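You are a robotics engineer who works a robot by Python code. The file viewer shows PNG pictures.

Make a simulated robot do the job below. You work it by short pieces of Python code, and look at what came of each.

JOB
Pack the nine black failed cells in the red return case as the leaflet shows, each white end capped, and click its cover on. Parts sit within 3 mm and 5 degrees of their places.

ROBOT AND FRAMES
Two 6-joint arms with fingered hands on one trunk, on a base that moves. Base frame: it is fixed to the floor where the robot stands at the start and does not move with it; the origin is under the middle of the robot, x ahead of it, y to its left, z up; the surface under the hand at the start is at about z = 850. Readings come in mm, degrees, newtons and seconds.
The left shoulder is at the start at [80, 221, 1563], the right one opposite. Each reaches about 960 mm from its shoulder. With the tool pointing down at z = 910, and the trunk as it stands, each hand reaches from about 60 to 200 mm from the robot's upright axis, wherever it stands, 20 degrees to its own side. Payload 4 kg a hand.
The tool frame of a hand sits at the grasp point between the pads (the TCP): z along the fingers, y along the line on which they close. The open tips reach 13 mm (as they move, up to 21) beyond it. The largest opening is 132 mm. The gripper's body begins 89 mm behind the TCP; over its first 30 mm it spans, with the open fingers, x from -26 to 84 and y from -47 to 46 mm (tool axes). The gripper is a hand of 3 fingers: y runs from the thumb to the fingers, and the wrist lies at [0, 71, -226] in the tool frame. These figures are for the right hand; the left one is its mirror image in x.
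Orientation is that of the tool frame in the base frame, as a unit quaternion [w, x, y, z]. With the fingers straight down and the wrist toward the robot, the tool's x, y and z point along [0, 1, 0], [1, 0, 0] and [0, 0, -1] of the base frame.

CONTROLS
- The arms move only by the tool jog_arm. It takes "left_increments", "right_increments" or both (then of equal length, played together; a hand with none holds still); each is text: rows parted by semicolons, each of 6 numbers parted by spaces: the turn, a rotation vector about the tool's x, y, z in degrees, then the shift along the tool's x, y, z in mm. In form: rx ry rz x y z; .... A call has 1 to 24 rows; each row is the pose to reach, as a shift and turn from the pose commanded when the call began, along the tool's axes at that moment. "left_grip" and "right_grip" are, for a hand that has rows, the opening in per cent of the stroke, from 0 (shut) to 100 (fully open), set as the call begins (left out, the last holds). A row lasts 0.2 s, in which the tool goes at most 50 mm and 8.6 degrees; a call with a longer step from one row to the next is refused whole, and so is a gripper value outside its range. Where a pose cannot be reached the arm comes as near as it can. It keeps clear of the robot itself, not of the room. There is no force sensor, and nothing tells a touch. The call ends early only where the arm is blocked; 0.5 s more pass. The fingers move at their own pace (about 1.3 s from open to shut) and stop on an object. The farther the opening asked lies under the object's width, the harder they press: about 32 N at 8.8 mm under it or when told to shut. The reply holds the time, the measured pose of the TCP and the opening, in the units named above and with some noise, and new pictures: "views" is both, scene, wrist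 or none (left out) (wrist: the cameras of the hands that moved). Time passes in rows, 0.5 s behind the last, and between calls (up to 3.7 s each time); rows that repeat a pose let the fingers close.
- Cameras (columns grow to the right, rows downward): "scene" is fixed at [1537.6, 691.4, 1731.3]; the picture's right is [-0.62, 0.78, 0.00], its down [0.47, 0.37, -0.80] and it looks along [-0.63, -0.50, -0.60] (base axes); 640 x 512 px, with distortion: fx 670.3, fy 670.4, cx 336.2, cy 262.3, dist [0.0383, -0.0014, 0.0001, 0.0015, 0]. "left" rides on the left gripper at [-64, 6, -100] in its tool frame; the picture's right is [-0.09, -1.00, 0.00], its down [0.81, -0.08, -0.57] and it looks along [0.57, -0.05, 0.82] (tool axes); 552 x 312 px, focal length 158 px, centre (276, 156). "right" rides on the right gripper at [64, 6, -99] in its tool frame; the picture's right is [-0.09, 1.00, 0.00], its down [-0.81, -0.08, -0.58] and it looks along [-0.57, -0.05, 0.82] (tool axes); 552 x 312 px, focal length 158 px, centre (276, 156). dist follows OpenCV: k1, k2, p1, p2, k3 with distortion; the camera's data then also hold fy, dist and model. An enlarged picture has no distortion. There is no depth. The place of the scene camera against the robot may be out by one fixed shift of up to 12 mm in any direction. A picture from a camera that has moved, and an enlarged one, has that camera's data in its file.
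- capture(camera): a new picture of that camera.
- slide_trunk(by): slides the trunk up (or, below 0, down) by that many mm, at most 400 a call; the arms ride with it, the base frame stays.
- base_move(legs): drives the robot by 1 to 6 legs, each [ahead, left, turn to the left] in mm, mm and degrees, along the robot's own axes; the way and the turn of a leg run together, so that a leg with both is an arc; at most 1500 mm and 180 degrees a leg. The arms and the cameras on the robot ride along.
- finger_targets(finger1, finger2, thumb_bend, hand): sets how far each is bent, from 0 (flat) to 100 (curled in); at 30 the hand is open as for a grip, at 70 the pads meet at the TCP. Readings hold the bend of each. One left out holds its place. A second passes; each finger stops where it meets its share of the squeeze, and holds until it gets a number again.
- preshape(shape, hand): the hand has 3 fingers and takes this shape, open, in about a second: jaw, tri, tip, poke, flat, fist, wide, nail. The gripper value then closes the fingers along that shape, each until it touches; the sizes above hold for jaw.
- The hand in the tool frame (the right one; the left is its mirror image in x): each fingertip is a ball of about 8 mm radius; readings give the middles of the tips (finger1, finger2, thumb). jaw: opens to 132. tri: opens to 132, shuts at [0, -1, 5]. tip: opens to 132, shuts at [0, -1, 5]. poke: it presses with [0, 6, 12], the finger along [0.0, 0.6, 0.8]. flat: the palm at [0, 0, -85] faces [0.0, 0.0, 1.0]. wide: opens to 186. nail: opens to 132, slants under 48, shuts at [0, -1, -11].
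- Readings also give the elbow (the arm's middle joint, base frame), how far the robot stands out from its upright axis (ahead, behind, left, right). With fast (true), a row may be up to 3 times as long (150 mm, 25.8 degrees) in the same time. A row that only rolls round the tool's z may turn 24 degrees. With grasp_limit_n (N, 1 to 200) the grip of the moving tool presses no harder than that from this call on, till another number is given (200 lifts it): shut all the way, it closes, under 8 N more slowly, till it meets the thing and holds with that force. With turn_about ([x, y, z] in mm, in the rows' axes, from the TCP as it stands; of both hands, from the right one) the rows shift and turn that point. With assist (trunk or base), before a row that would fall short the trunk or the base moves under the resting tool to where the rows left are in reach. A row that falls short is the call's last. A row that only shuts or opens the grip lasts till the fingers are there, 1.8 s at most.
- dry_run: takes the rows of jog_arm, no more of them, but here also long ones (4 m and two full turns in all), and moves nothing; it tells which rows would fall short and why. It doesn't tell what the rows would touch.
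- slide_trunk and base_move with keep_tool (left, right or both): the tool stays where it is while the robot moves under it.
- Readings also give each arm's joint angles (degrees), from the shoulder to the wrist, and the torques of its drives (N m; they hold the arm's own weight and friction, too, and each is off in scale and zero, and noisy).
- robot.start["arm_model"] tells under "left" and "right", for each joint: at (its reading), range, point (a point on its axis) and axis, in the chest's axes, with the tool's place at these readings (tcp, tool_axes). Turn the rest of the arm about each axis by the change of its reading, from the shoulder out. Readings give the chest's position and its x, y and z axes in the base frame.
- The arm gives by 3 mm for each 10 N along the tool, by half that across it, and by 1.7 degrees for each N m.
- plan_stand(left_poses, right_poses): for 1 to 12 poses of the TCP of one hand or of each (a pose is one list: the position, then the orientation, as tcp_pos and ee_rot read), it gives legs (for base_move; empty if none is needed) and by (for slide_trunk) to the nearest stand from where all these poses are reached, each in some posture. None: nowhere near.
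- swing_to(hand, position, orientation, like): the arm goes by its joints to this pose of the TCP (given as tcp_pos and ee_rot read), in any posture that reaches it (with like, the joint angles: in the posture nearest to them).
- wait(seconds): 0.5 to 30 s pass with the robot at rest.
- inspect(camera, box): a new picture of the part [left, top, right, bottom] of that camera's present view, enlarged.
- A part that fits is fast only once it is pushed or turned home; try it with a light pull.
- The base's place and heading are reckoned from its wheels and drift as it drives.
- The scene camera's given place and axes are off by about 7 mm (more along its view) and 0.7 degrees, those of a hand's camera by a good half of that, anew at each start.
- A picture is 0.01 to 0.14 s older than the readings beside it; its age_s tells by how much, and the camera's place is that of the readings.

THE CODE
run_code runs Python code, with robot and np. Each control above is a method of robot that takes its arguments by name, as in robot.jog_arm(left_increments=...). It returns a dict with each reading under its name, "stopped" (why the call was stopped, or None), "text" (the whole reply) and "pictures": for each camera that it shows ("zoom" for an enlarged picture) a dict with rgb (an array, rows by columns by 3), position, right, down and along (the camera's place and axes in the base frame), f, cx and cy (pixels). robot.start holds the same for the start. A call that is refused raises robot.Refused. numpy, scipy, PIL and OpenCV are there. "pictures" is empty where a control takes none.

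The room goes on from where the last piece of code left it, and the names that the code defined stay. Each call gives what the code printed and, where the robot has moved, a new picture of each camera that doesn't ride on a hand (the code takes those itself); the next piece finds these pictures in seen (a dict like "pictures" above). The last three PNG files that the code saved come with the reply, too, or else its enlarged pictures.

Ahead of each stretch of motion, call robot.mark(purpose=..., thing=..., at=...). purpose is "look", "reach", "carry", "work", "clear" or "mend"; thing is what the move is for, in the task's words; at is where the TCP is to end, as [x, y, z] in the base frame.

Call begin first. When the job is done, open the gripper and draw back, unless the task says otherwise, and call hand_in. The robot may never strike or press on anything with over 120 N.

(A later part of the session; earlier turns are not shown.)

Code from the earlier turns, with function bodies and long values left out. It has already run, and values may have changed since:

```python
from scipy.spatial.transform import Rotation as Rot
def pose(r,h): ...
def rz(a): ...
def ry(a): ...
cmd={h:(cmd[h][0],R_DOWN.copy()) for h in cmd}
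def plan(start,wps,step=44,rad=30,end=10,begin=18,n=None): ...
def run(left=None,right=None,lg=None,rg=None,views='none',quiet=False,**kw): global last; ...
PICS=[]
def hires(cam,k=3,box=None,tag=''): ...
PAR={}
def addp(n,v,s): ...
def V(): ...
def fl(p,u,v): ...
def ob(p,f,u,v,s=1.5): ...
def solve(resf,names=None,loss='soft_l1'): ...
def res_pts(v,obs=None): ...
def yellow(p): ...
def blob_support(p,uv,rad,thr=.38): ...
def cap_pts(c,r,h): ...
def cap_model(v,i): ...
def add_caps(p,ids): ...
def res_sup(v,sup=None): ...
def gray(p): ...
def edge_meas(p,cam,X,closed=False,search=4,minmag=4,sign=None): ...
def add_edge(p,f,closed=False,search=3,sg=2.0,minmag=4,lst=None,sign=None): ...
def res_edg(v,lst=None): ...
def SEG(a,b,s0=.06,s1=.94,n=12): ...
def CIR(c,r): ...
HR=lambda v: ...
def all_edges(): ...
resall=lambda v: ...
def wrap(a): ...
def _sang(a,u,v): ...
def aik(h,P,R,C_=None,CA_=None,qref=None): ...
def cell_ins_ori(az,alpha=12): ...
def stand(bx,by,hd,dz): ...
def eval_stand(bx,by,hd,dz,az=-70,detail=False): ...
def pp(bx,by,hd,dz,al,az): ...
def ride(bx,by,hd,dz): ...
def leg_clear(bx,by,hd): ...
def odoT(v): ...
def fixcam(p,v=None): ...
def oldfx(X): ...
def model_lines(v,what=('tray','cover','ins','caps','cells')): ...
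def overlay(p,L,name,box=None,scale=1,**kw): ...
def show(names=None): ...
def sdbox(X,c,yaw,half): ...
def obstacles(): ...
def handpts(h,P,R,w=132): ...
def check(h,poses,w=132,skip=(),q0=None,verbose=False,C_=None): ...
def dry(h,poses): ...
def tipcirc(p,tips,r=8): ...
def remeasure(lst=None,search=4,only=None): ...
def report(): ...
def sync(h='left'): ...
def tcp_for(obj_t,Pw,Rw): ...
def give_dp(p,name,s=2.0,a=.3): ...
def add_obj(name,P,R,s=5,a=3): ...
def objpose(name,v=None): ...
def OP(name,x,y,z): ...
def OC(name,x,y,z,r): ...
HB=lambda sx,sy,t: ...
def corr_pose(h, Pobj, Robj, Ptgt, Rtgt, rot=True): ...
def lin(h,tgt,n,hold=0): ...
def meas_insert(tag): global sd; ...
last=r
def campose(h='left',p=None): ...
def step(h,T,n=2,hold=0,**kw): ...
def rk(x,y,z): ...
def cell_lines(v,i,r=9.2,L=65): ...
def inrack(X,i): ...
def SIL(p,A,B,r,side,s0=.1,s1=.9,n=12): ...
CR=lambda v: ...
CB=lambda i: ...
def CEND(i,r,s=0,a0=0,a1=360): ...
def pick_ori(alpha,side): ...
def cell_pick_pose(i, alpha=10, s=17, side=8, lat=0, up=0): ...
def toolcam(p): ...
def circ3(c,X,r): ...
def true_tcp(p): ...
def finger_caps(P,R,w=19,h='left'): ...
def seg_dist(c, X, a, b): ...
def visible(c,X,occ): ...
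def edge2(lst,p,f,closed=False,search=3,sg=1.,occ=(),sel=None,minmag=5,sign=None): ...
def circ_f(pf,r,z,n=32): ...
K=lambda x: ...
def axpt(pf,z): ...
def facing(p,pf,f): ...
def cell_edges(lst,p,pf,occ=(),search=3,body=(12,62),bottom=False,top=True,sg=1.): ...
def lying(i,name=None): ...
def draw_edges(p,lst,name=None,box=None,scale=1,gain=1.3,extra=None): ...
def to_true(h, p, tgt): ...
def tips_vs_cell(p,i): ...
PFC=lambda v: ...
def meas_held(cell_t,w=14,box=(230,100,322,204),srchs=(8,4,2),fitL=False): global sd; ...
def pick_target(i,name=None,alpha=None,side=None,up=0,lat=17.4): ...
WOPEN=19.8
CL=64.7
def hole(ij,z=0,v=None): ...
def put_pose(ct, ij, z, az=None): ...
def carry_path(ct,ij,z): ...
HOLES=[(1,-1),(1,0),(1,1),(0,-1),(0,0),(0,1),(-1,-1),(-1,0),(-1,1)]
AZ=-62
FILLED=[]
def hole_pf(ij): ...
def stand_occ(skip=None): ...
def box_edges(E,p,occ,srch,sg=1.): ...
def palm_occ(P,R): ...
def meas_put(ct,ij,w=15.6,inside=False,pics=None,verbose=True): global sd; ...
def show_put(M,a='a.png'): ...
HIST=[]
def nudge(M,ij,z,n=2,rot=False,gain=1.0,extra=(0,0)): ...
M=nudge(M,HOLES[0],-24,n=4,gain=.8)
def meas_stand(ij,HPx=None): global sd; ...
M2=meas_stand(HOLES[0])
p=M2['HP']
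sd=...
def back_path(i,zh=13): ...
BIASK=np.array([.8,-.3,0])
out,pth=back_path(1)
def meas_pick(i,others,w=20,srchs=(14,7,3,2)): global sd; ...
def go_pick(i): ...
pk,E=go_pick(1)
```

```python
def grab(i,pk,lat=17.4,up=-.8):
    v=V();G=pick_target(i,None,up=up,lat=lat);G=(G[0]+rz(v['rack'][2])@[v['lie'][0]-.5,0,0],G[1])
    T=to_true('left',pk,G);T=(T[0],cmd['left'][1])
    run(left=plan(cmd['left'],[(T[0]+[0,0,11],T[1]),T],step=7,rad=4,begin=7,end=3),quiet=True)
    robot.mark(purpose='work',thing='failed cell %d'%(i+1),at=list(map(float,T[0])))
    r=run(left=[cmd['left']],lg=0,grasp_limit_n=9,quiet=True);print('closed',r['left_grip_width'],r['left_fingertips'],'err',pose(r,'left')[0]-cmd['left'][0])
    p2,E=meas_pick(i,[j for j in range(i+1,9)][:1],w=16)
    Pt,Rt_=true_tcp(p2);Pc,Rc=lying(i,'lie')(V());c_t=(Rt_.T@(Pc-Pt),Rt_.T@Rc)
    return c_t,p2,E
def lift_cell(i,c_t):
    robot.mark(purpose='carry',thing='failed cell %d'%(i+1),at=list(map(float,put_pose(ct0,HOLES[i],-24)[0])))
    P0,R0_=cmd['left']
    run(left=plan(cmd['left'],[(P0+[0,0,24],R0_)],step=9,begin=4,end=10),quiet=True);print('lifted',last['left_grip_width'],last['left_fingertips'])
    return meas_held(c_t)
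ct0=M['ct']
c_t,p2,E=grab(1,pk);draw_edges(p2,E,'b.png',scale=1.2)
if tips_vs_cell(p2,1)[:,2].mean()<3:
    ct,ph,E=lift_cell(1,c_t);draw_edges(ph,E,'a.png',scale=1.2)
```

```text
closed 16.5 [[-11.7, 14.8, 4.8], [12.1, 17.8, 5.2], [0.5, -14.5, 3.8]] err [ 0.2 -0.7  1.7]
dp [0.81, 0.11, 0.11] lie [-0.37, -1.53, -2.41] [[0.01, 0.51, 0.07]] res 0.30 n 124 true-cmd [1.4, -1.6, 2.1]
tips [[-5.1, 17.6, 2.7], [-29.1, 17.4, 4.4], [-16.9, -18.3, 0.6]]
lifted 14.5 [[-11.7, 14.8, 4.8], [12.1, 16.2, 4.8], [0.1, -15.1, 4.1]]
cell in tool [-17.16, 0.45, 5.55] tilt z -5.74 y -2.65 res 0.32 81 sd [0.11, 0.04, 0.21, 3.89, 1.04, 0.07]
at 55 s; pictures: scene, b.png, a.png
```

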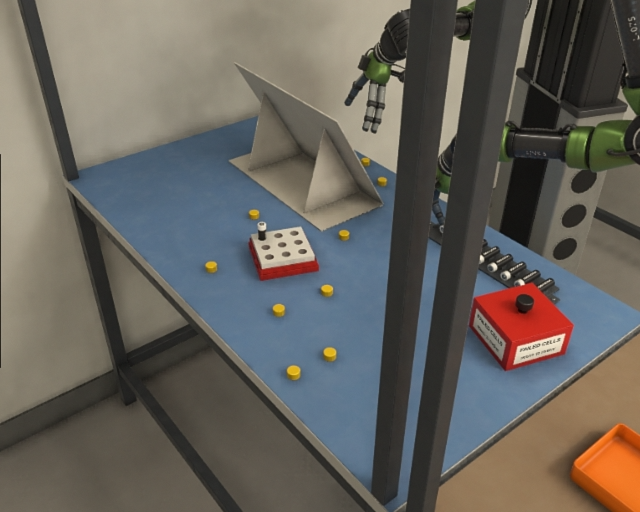

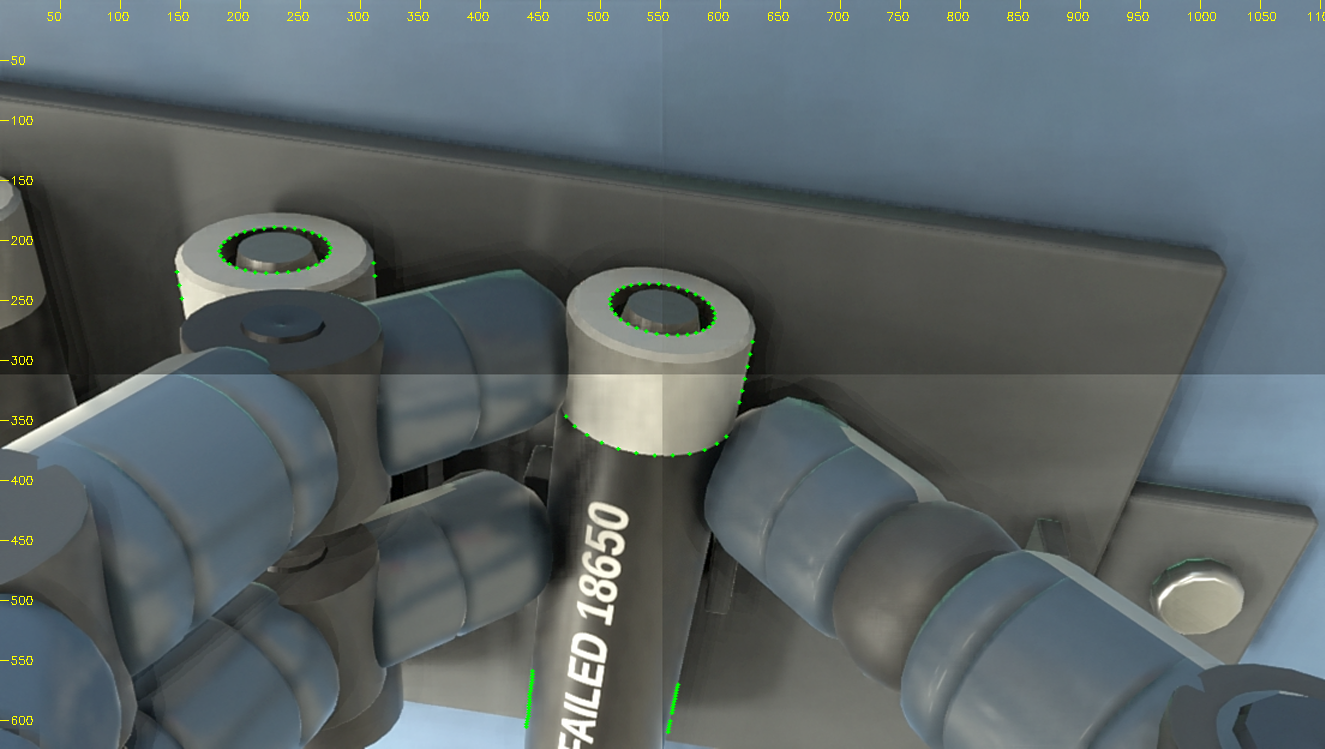

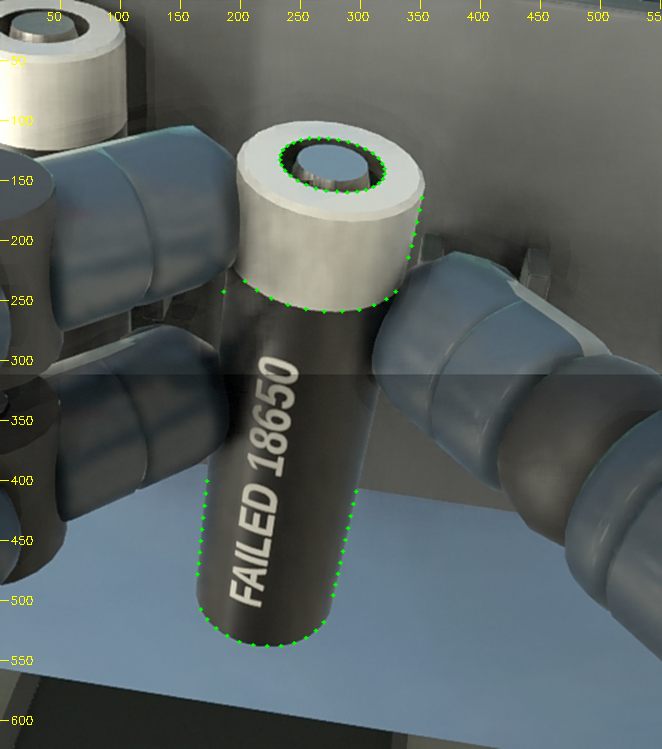

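```python
BIASP=np.array([1.2,1.0,-1.0])
def carry(i,ct,z=5):
    ij=HOLES[i];pth=carry_path(ct,ij,z)
    m,cl,_=check('left',pth,w=16)
    if not dry('left',pth): return None
    run(left=pth,quiet=True);print(last['stopped'],last['left_grip_width'])
    if last['left_grip_width']<10: print('LOST');return None
    return meas_put(ct,ij)
def insert(i,M):
    ij=HOLES[i];ct_start=M['ct'][0].copy()
    for k in range(4):
        e=np.hypot(*M['off'][:2]);tl=np.hypot(*M['tilt'])
        if e<.62 and M['off'][2]<4.5 and tl<1.3: break
        M=nudge(M,ij,1.4 if M['off'][2]>2.2 else max(M['off'][2]-.5,.8),rot=tl>=1.3,gain=.85 if k==0 else .8)
    else: print('not centred');return M,False
    M=nudge(M,ij,-3,n=3,gain=.8,extra=(.15,0))
    if M['off'][2]>-1.5 or np.linalg.norm(M['ct'][0]-ct_start)>1.0: print('CAUGHT');return M,False
    return M,True
def finish(i,M):
    ij=HOLES[i];z=-24+max(0,(-M['ct'][0][0]-16))
    d=hole(ij,z)-M['B'];d[:2]=d[:2]*.8+(rz(AZ)@[.5,-.1,0])[:2]
    run(left=lin('left',(cmd['left'][0]+d,cmd['left'][1]),4),quiet=True)
    M=meas_put(M['ct'],ij)
    if M['off'][2]>-15: print('NOT DEEP');return M
    robot.mark(purpose='clear',thing='failed cell %d'%(i+1),at=list(map(float,cmd['left'][0]+[-22,42,48])))
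    run(left=[cmd['left']],lg=24/1.32,quiet=True)
    return meas_stand(ij)
M=carry(1,ct);show_put(M,'b.png')
M,ok=insert(1,M)
if ok: M=finish(1,M)
show_put(M)
```

```text
rows 17 margins [18, 25, 24, 25, 25, 27, 29, 33, 37, 43, 49, 54, 50, 47, 41, 39, 38] maxdq 20
clear {'table': (50, 0), 'rack': (26, 0), 'tray': (29, 16)}
every row is in reach
None 14.0
bottom vs hole (f,l,z) [0.76, -1.16, 5.18] tilt [0.9, 0.15] | in tool [-16.63, 0.43, 6.08] -5.01 -2.54 | res 0.40 n 411 box [680.36, -122.13, -34.56] true-cmd [0.9, -0.6, -0.2]
bottom vs hole (f,l,z) [-1.04, 0.96, 2.29] tilt [0.88, 0.06] | in tool [-16.66, 0.43, 6.04] -5.01 -2.55 | res 0.43 n 384 box [680.32, -122.12, -34.63] true-cmd [1.2, 0.9, 0.6]
   asked [-0.64, 0.99, -3.78] got [-1.8, 2.12, -2.89] None w 14.0
bottom vs hole (f,l,z) [0.18, -0.2, 0.91] tilt [0.82, 0.11] | in tool [-16.7, 0.44, 5.95] -5.07 -2.53 | res 0.43 n 377 box [680.29, -122.09, -34.66] true-cmd [1.1, 0.4, 0.1]
   asked [0.83, -0.77, -0.89] got [1.23, -1.16, -1.37] None w 14.0
bottom vs hole (f,l,z) [0.15, 0.4, -2.55] tilt [0.9, 0.3] | in tool [-16.65, 0.44, 6.06] -4.96 -2.46 | res 0.46 n 326 box [680.32, -122.07, -34.6] true-cmd [1.7, 0.8, 0.6]
   asked [0.0, 0.16, -3.91] got [-0.03, 0.59, -3.46] None w 14.0
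bottom vs hole (f,l,z) [-0.61, -0.65, -23.75] tilt [2.16, 0.07] | in tool [-16.8, 0.4, 5.95] -3.84 -2.69 | res 0.53 n 253 box [680.46, -122.32, -34.64] true-cmd [1.2, -0.2, 0.0]
top vs hole [-0.47, 0.34, 36.75] tilt [-0.21, 0.48] box [680.49, -122.24, -34.63] res 0.54
at 65 s; pictures: scene, b.png, a.png
```

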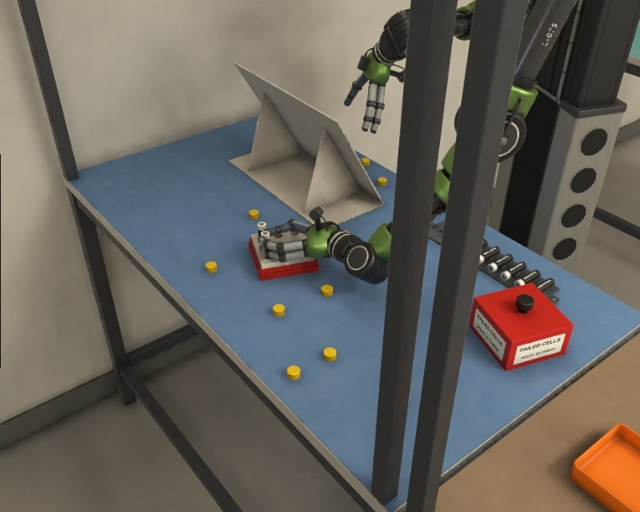

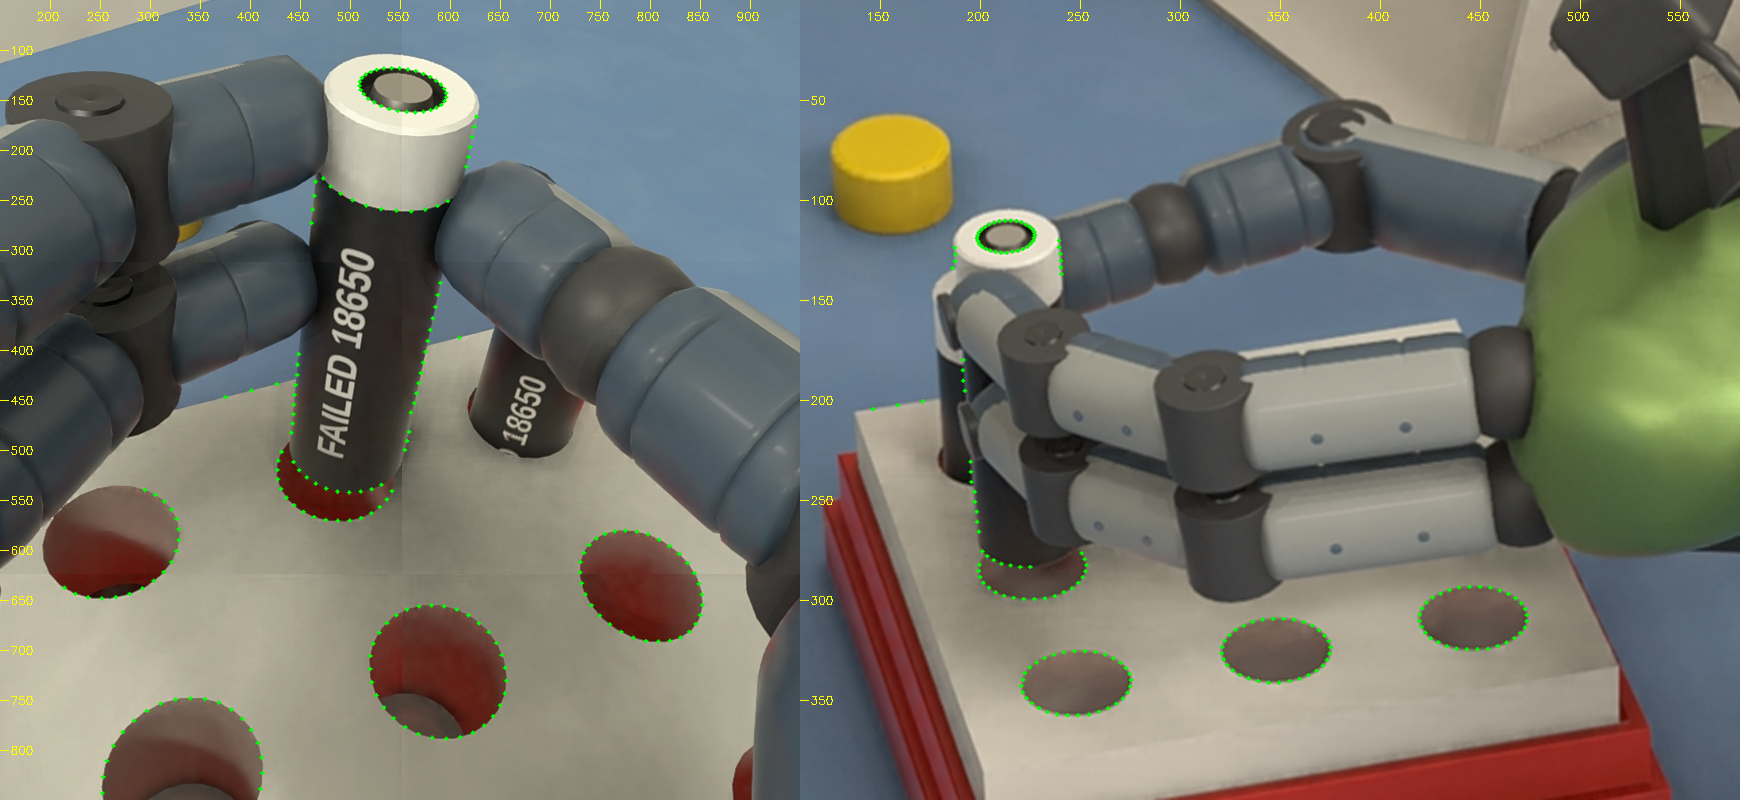

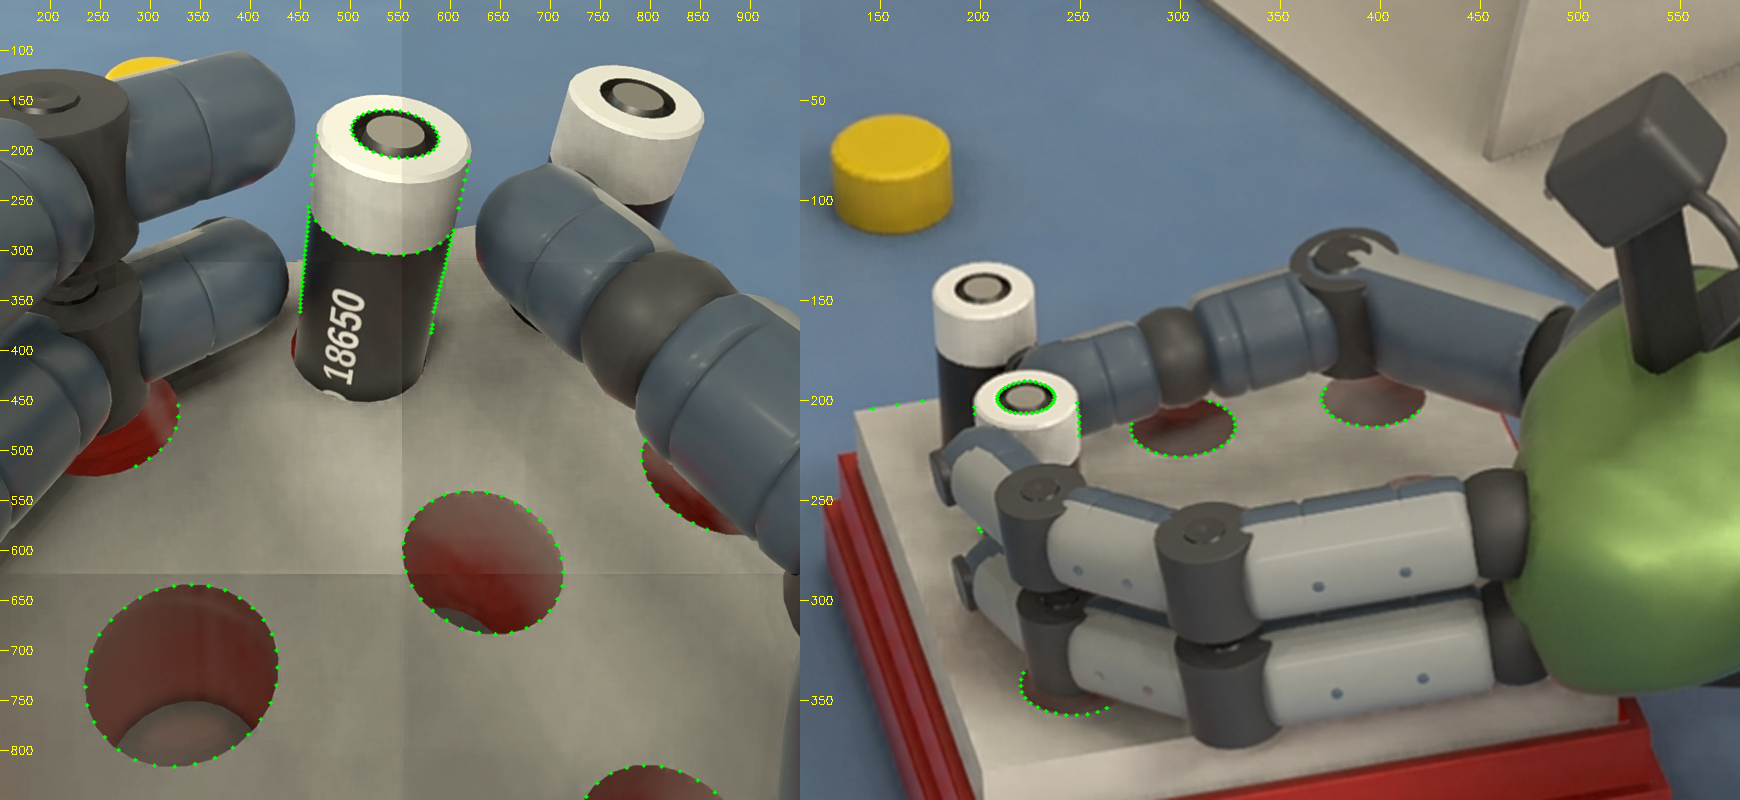

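```python
ERRS=[np.array(e) for e in [[1.5,1.2,-1.0],[1.3,0.7,0.4],[0.7,0.7,0],[0.2,1.3,-0.1],[0.9,-0.6,-0.2],[1.2,0.9,0.6],[1.1,0.4,0.1],[1.7,0.8,0.6]]]
def meanerr(): 
    w=.85**np.arange(len(ERRS))[::-1];return (np.array(ERRS)*w[:,None]).sum(0)/w.sum()
def nudge(M,ij,z,n=2,rot=False,gain=1.0,extra=(0,0),rho=.55):
    e=M['tcp'][0]-cmd['left'][0];ERRS.append(e)
    d=hole(ij,z)-M['B']+(1-rho)*(e-meanerr());d[:2]+=(rz(AZ)@np.r_[extra,0])[:2]
    P0,R0_=cmd['left'];T=(P0+d,R0_)
    if rot:
        w=np.cross(M['u'],[0,0,1.])*.8;dR=Rot.from_rotvec(w).as_matrix();a=M['tcp'][0]-M['B'];T=(P0+d+dR@a-a,dR@R0_)
    rows=[(np.r_[T[0][:2],p[0][2]],T[1]) for p in lin('left',T,n)]
    run(left=rows,quiet=True);M2=meas_put(M['ct'],ij)
    print('   asked',np.round(rz(AZ).T@d,2).tolist(),'got',np.round(M2['off']-M['off'],2).tolist(),last['stopped'],'w',last['left_grip_width']);HIST.append((ij,rz(AZ).T@d,M2['off']-M['off']))
    return M2
def adj(ct): return ct[0]+[.5,0,.4],ry(.7)@ct[1]
print([np.degrees(np.arcsin(c_[1][2,2])) for c_ in (ct,adj(ct))])
def finish(i,M):
    ij=HOLES[i];z=-24+max(0,(-M['ct'][0][0]-16))
    e=M['tcp'][0]-cmd['left'][0]
    d=hole(ij,z)-M['B']+.6*(e-meanerr())
    run(left=lin('left',(cmd['left'][0]+d,cmd['left'][1]),4),quiet=True)
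    M=meas_put(M['ct'],ij)
    if M['off'][2]>-15: print('NOT DEEP');return M
    robot.mark(purpose='clear',thing='failed cell %d'%(i+1),at=list(map(float,cmd['left'][0]+[-22,42,48])))
    run(left=[cmd['left']],lg=24/1.32,quiet=True)
    return meas_stand(ij)
def cycle(i):
    global pk,ct,M,BIASP,BIASK
    o=go_pick(i)
    if o is None: return
    pk,E=o;BIASK=.6*BIASK+.4*(true_tcp(pk)[0]-cmd['left'][0])
    if np.std(res_edg(V(),E))>.8 or np.abs(V()['lie']).max()>4: print('ODD');draw_edges(pk,E,'a.png');return
    c_t,p2,E=grab(i,pk);draw_edges(p2,E,'c.png',box=(150,100,900,624))
    if tips_vs_cell(p2,i)[:,2].mean()>3.1: print('HIGH');return
    ct,ph,E=lift_cell(i,c_t)
    if last['left_grip_width']<11 or np.std(res_edg(V(),E))>.7 or len(res_edg(V(),E))<50 or ct[0][2]>7.5: print('GRIP?');draw_edges(ph,E,'a.png');return
    ct=adj(ct);BIASP=meanerr()+[0,0,-.5]
    M=carry(i,ct,4)
    if M is None: return
    show_put(M,'b.png')
    M,ok=insert(i,M)
    if ok: M=finish(i,M)
    show_put(M)
cycle(2)
```

```text
[np.float64(-5.738658923019879), np.float64(-5.03941210957163)]
rows 19 margins [29, 36, 48, 53, 47, 41, 36, 32, 28, 26, 24, 23, 22, 22, 23, 24, 25, 26, 26] maxdq 18
clear {'table': (22, 18), 'tray': (8, 0), 'cap5': (47, 0)}
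every row is in reach
None 18.9
dp [0.24, -0.34, 0.64] lie [-0.08, 0.09, 0.37] [[-0.04, 0.03, -0.11]] res 0.32 n 183 true-cmd [0.7, 0.6, 0.8]
tips [[-4.8, 18.4, 19.1], [-28.8, 18.2, 20.8], [-16.7, -17.5, 17.0]]
closed 14.4 [[-11.2, 14.6, 6.5], [11.8, 16.6, 5.2], [-0.5, -14.7, 3.8]] err [-0.5 -1.5  2.5]
dp [1.32, -0.67, 3.8] lie [-0.39, -2.67, -4.39] [[-0.06, 1.07, -0.34]] res 0.70 n 91 true-cmd [1.5, -2.5, 5.2]
tips [[-3.4, 17.4, 4.8], [-27.3, 17.2, 6.5], [-15.3, -18.5, 2.8]]
HIGH
at 72 s; pictures: scene, c.png
```

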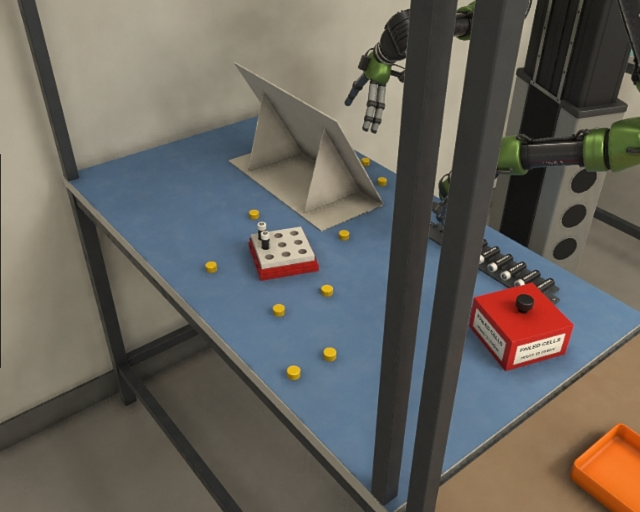

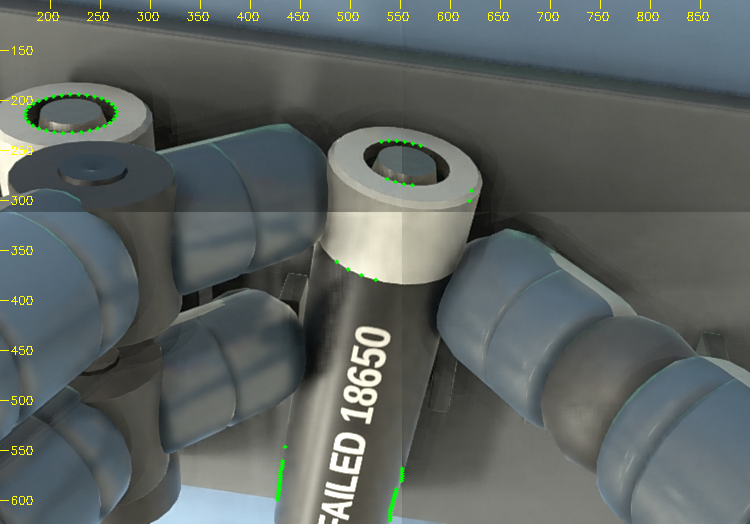

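```python
def meas_pick(i,others,w=20,srchs=(14,7,3,2),p=None,init=None):
    global sd
    p=p or hires('left',6,box=(184,80,368,184),tag='pick%d'%i);give_dp(p,'pick',1.,.1);addp('lie',np.zeros(3),[.7,.5,1.5])
    for j in others[:2]: addp('lie%d'%j,np.zeros(3),[.4,.4,1])
    if init is not None:
        # the gripped cell sits between the tips: start from there
        P,R=true_tcp(p);v=V();X=rz(v['rack'][2]).T@(P+R@np.array([-16.5,.45,5.5])-lying(i)(v)[0])
        addp('lie',[X[0],X[1],init],[1.5,2,3])
    for it,srch in enumerate(srchs):
        occ=finger_caps(*true_tcp(p),w);E=[]
        cell_edges(E,p,lying(i,'lie'),occ,srch,body=(50,62),top=it>0,bottom=it>0)
        for j in others[:2]: cell_edges(E,p,lying(j,'lie%d'%j),occ,srch,body=None,top=it>0,sg=2)
        sd=solve(lambda v:res_edg(v,E),['dp_pick','lie']+['lie%d'%j for j in others[:2]])
    v=V();print('dp',np.round(v['dp_pick'][:3],2).tolist(),'lie',np.round(v['lie'],2).tolist(),[np.round(v['lie%d'%j],2).tolist() for j in others[:1]],'res %.2f n %d'%(np.std(res_edg(v,E)),len(res_edg(v,E))),'true-cmd',np.round(true_tcp(p)[0]-cmd['left'][0],1).tolist())
    print('tips',tips_vs_cell(p,i).tolist())
    return p,E
p2,E=meas_pick(2,[3],w=16,p=PICS[-1],init=-3,srchs=(14,10,6,3,2));draw_edges(p2,E,'c.png',scale=1.3);
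```

```text
dp [0.57, -0.82, 2.35] lie [-0.47, -3.83, -5.11] [[-0.12, 0.14, 0.03]] res 0.65 n 120 true-cmd [0.6, -2.6, 3.8]
tips [[-4.1, 18.2, 3.4], [-28.0, 18.0, 5.1], [-16.0, -17.7, 1.4]]
at 72 s; pictures: c.png
```

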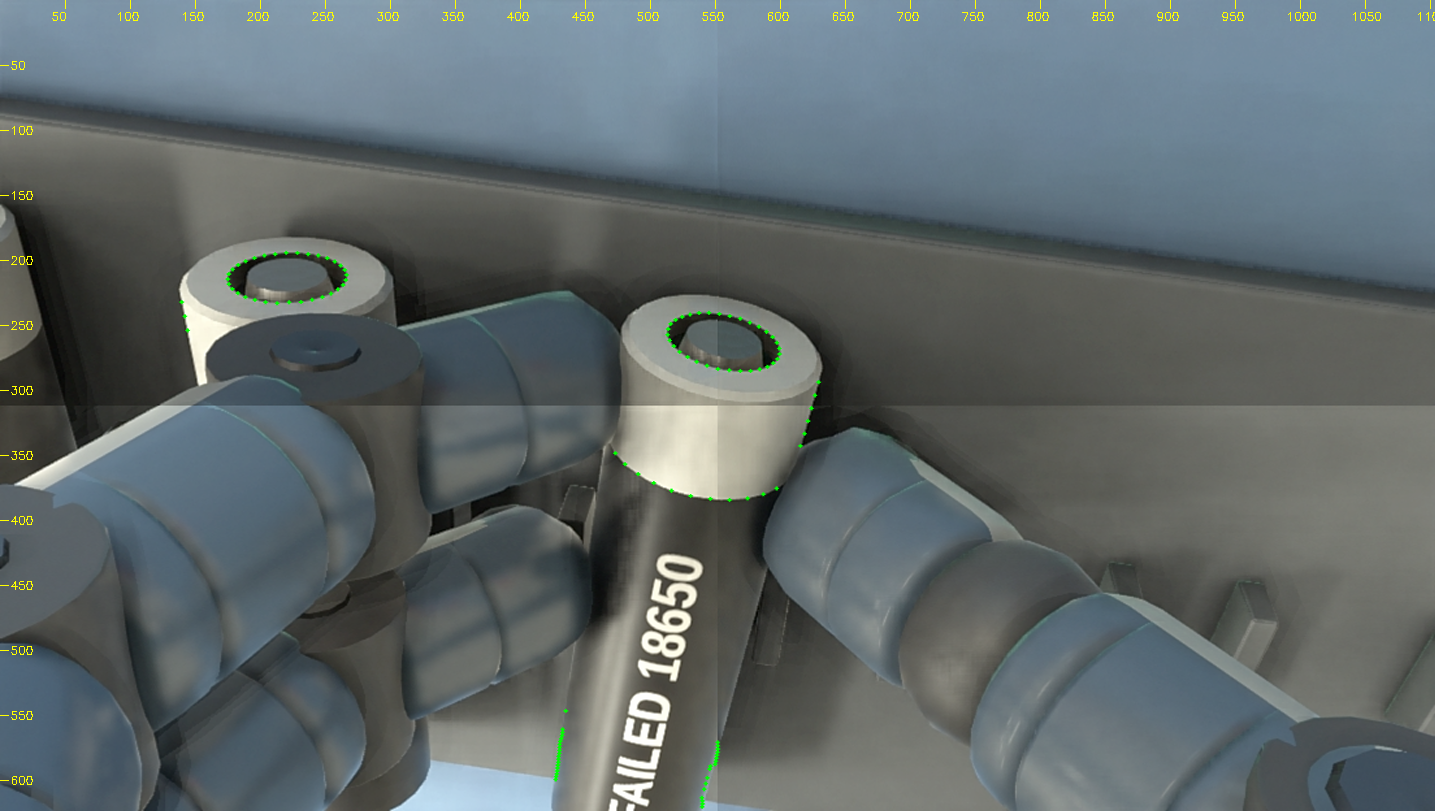

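```python
Pt,Rt_=true_tcp(p2);Pc,Rc=lying(2,'lie')(V());c_t=(Rt_.T@(Pc-Pt),Rt_.T@Rc);print(c_t[0])
c_t,ph,E=meas_held(c_t);draw_edges(ph,E,'b.png',scale=1.2)
if c_t[0][2]<6.6:
    ct,ph,E=lift_cell(2,c_t);draw_edges(ph,E,'a.png',scale=1.2)
```

```text
[-16.2  -0.1   6.3]
cell in tool [-16.45, -0.05, 5.73] tilt z -4.53 y -5.14 res 0.26 78 sd [0.12, 0.04, 0.21, 3.81, 1.21, 0.06]
lifted 14.3 [[-11.2, 14.6, 6.5], [11.8, 13.9, 3.6], [-0.1, -14.1, 3.5]]
cell in tool [-16.36, -0.06, 5.16] tilt z -7.99 y -5.29 res 0.45 79 sd [0.12, 0.05, 0.21, 3.93, 1.26, 0.13]
at 74 s; pictures: scene, b.png, a.png
```

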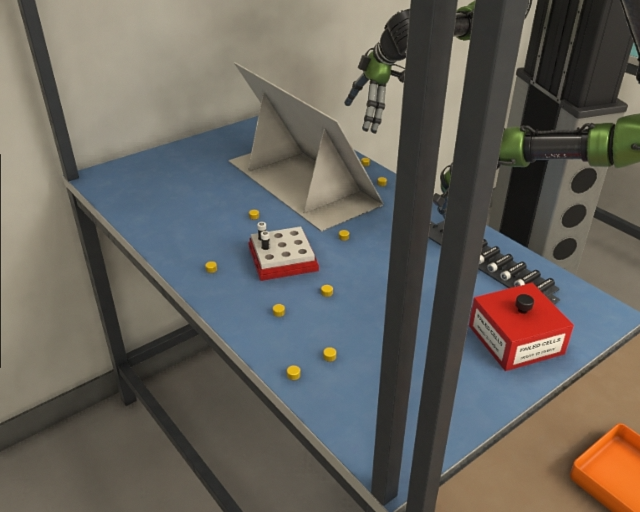

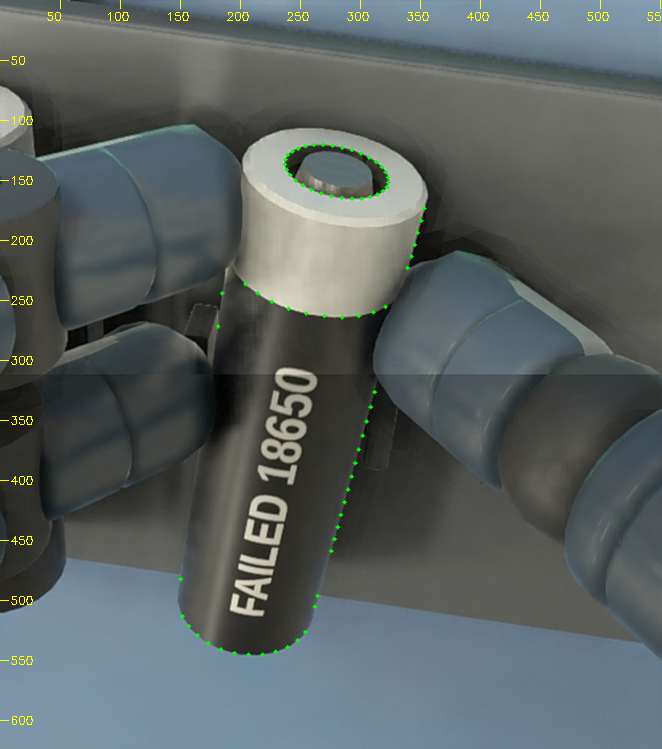

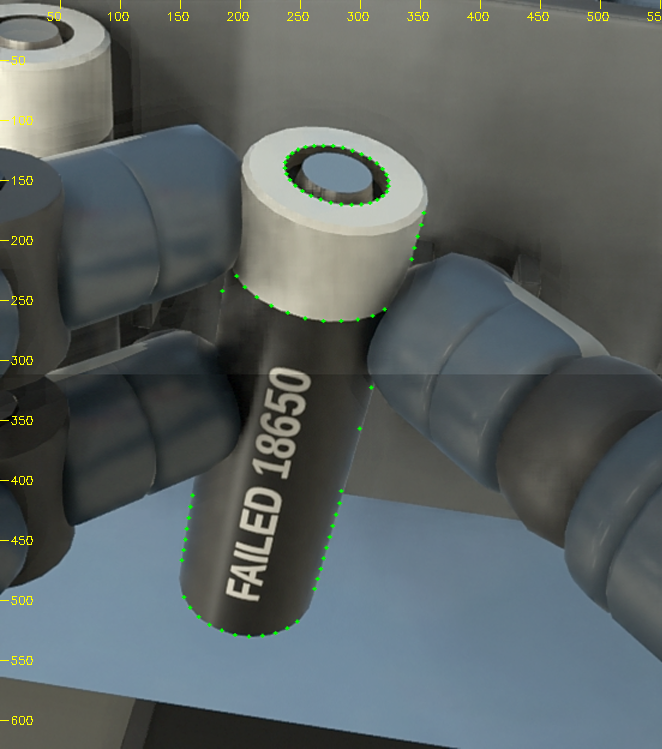

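```python
last=robot.wait(seconds=1.0);print(last['left_grip_width'],last['left_fingertips'])
ct,ph,E=meas_held(ct);draw_edges(ph,E,'a.png',scale=1.2);
```

```text
14.4 [[-11.2, 14.6, 6.5], [11.8, 13.9, 3.6], [-0.1, -14.1, 3.5]]
cell in tool [-16.35, -0.15, 5.04] tilt z -8.36 y -5.53 res 0.52 82 sd [0.12, 0.04, 0.21, 3.8, 1.25, 0.25]
at 75 s; pictures: scene, a.png
```

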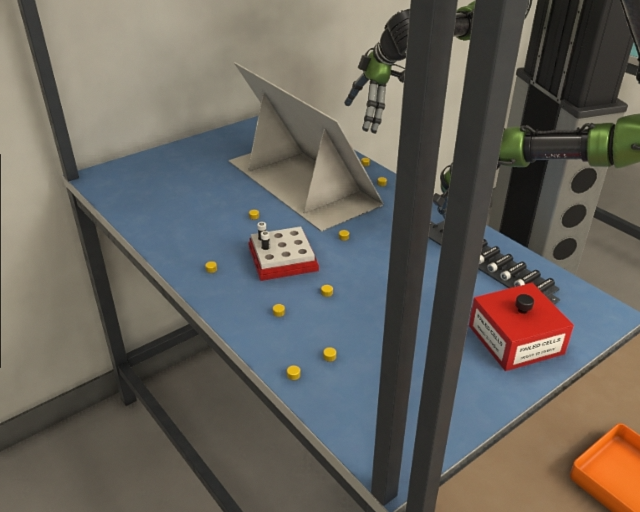

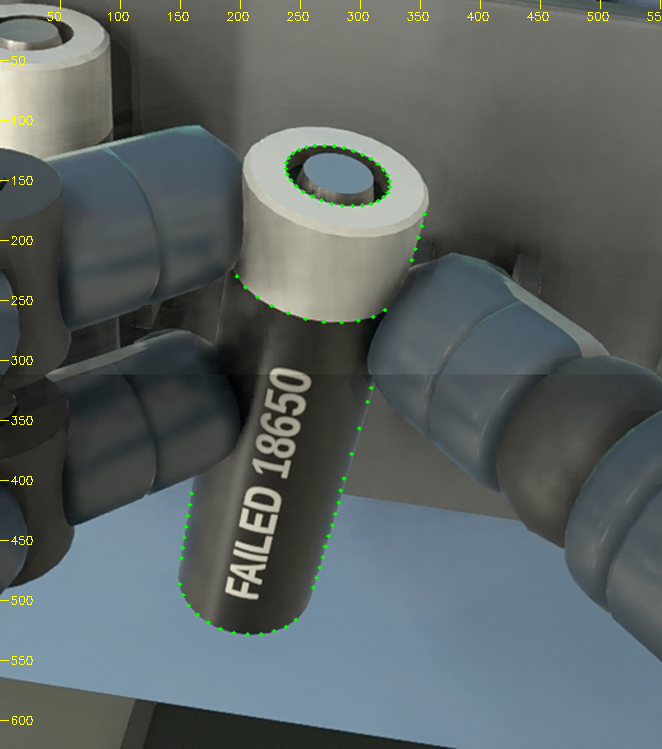

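```python
ct=adj(ct);BIASP=meanerr()+[0,0,-.5]
M=carry(2,ct,4.5);show_put(M,'b.png')
M,ok=insert(2,M)
if ok: M=finish(2,M)
show_put(M)
```

```text
rows 17 margins [23, 21, 21, 22, 23, 25, 28, 32, 37, 42, 49, 47, 44, 43, 43, 41, 40] maxdq 18
clear {'table': (48, 0), 'rack': (24, 0), 'tray': (31, 16), 'cap5': (58, 16)}
every row is in reach
None 14.1
bottom vs hole (f,l,z) [1.23, 1.81, 5.0] tilt [-1.96, -1.04] | in tool [-15.86, -0.37, 5.01] -9.96 -6.58 | res 0.38 n 310 box [680.45, -122.22, -34.58] true-cmd [1.5, 1.6, 0.1]
bottom vs hole (f,l,z) [-0.3, 0.15, 1.89] tilt [-0.46, -0.3] | in tool [-15.88, -0.37, 4.98] -10.00 -6.55 | res 0.39 n 306 box [680.43, -122.26, -34.59] true-cmd [1.2, 1.6, 0.6]
   asked [-1.49, -1.52, -3.63] got [-1.53, -1.66, -3.1] None w 14.1
bottom vs hole (f,l,z) [0.13, -0.26, -3.59] tilt [-0.49, -0.33] | in tool [-15.89, -0.76, 5.23] -9.97 -6.55 | res 0.44 n 252 box [680.44, -122.3, -34.6] true-cmd [1.2, 1.5, -0.2]
   asked [0.22, -0.01, -4.74] got [0.43, -0.41, -5.48] None w 12.7
bottom vs hole (f,l,z) [0.1, -0.22, -22.52] tilt [-0.17, -0.52] | in tool [-15.98, -0.81, 5.13] -9.48 -6.69 | res 0.49 n 272 box [680.44, -122.27, -34.59] true-cmd [1.1, 0.5, 1.4]
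top vs hole [-0.41, 0.34, 36.71] tilt [-0.19, 0.02] box [680.47, -122.25, -34.58] res 0.50
at 83 s; pictures: scene, b.png, a.png
```

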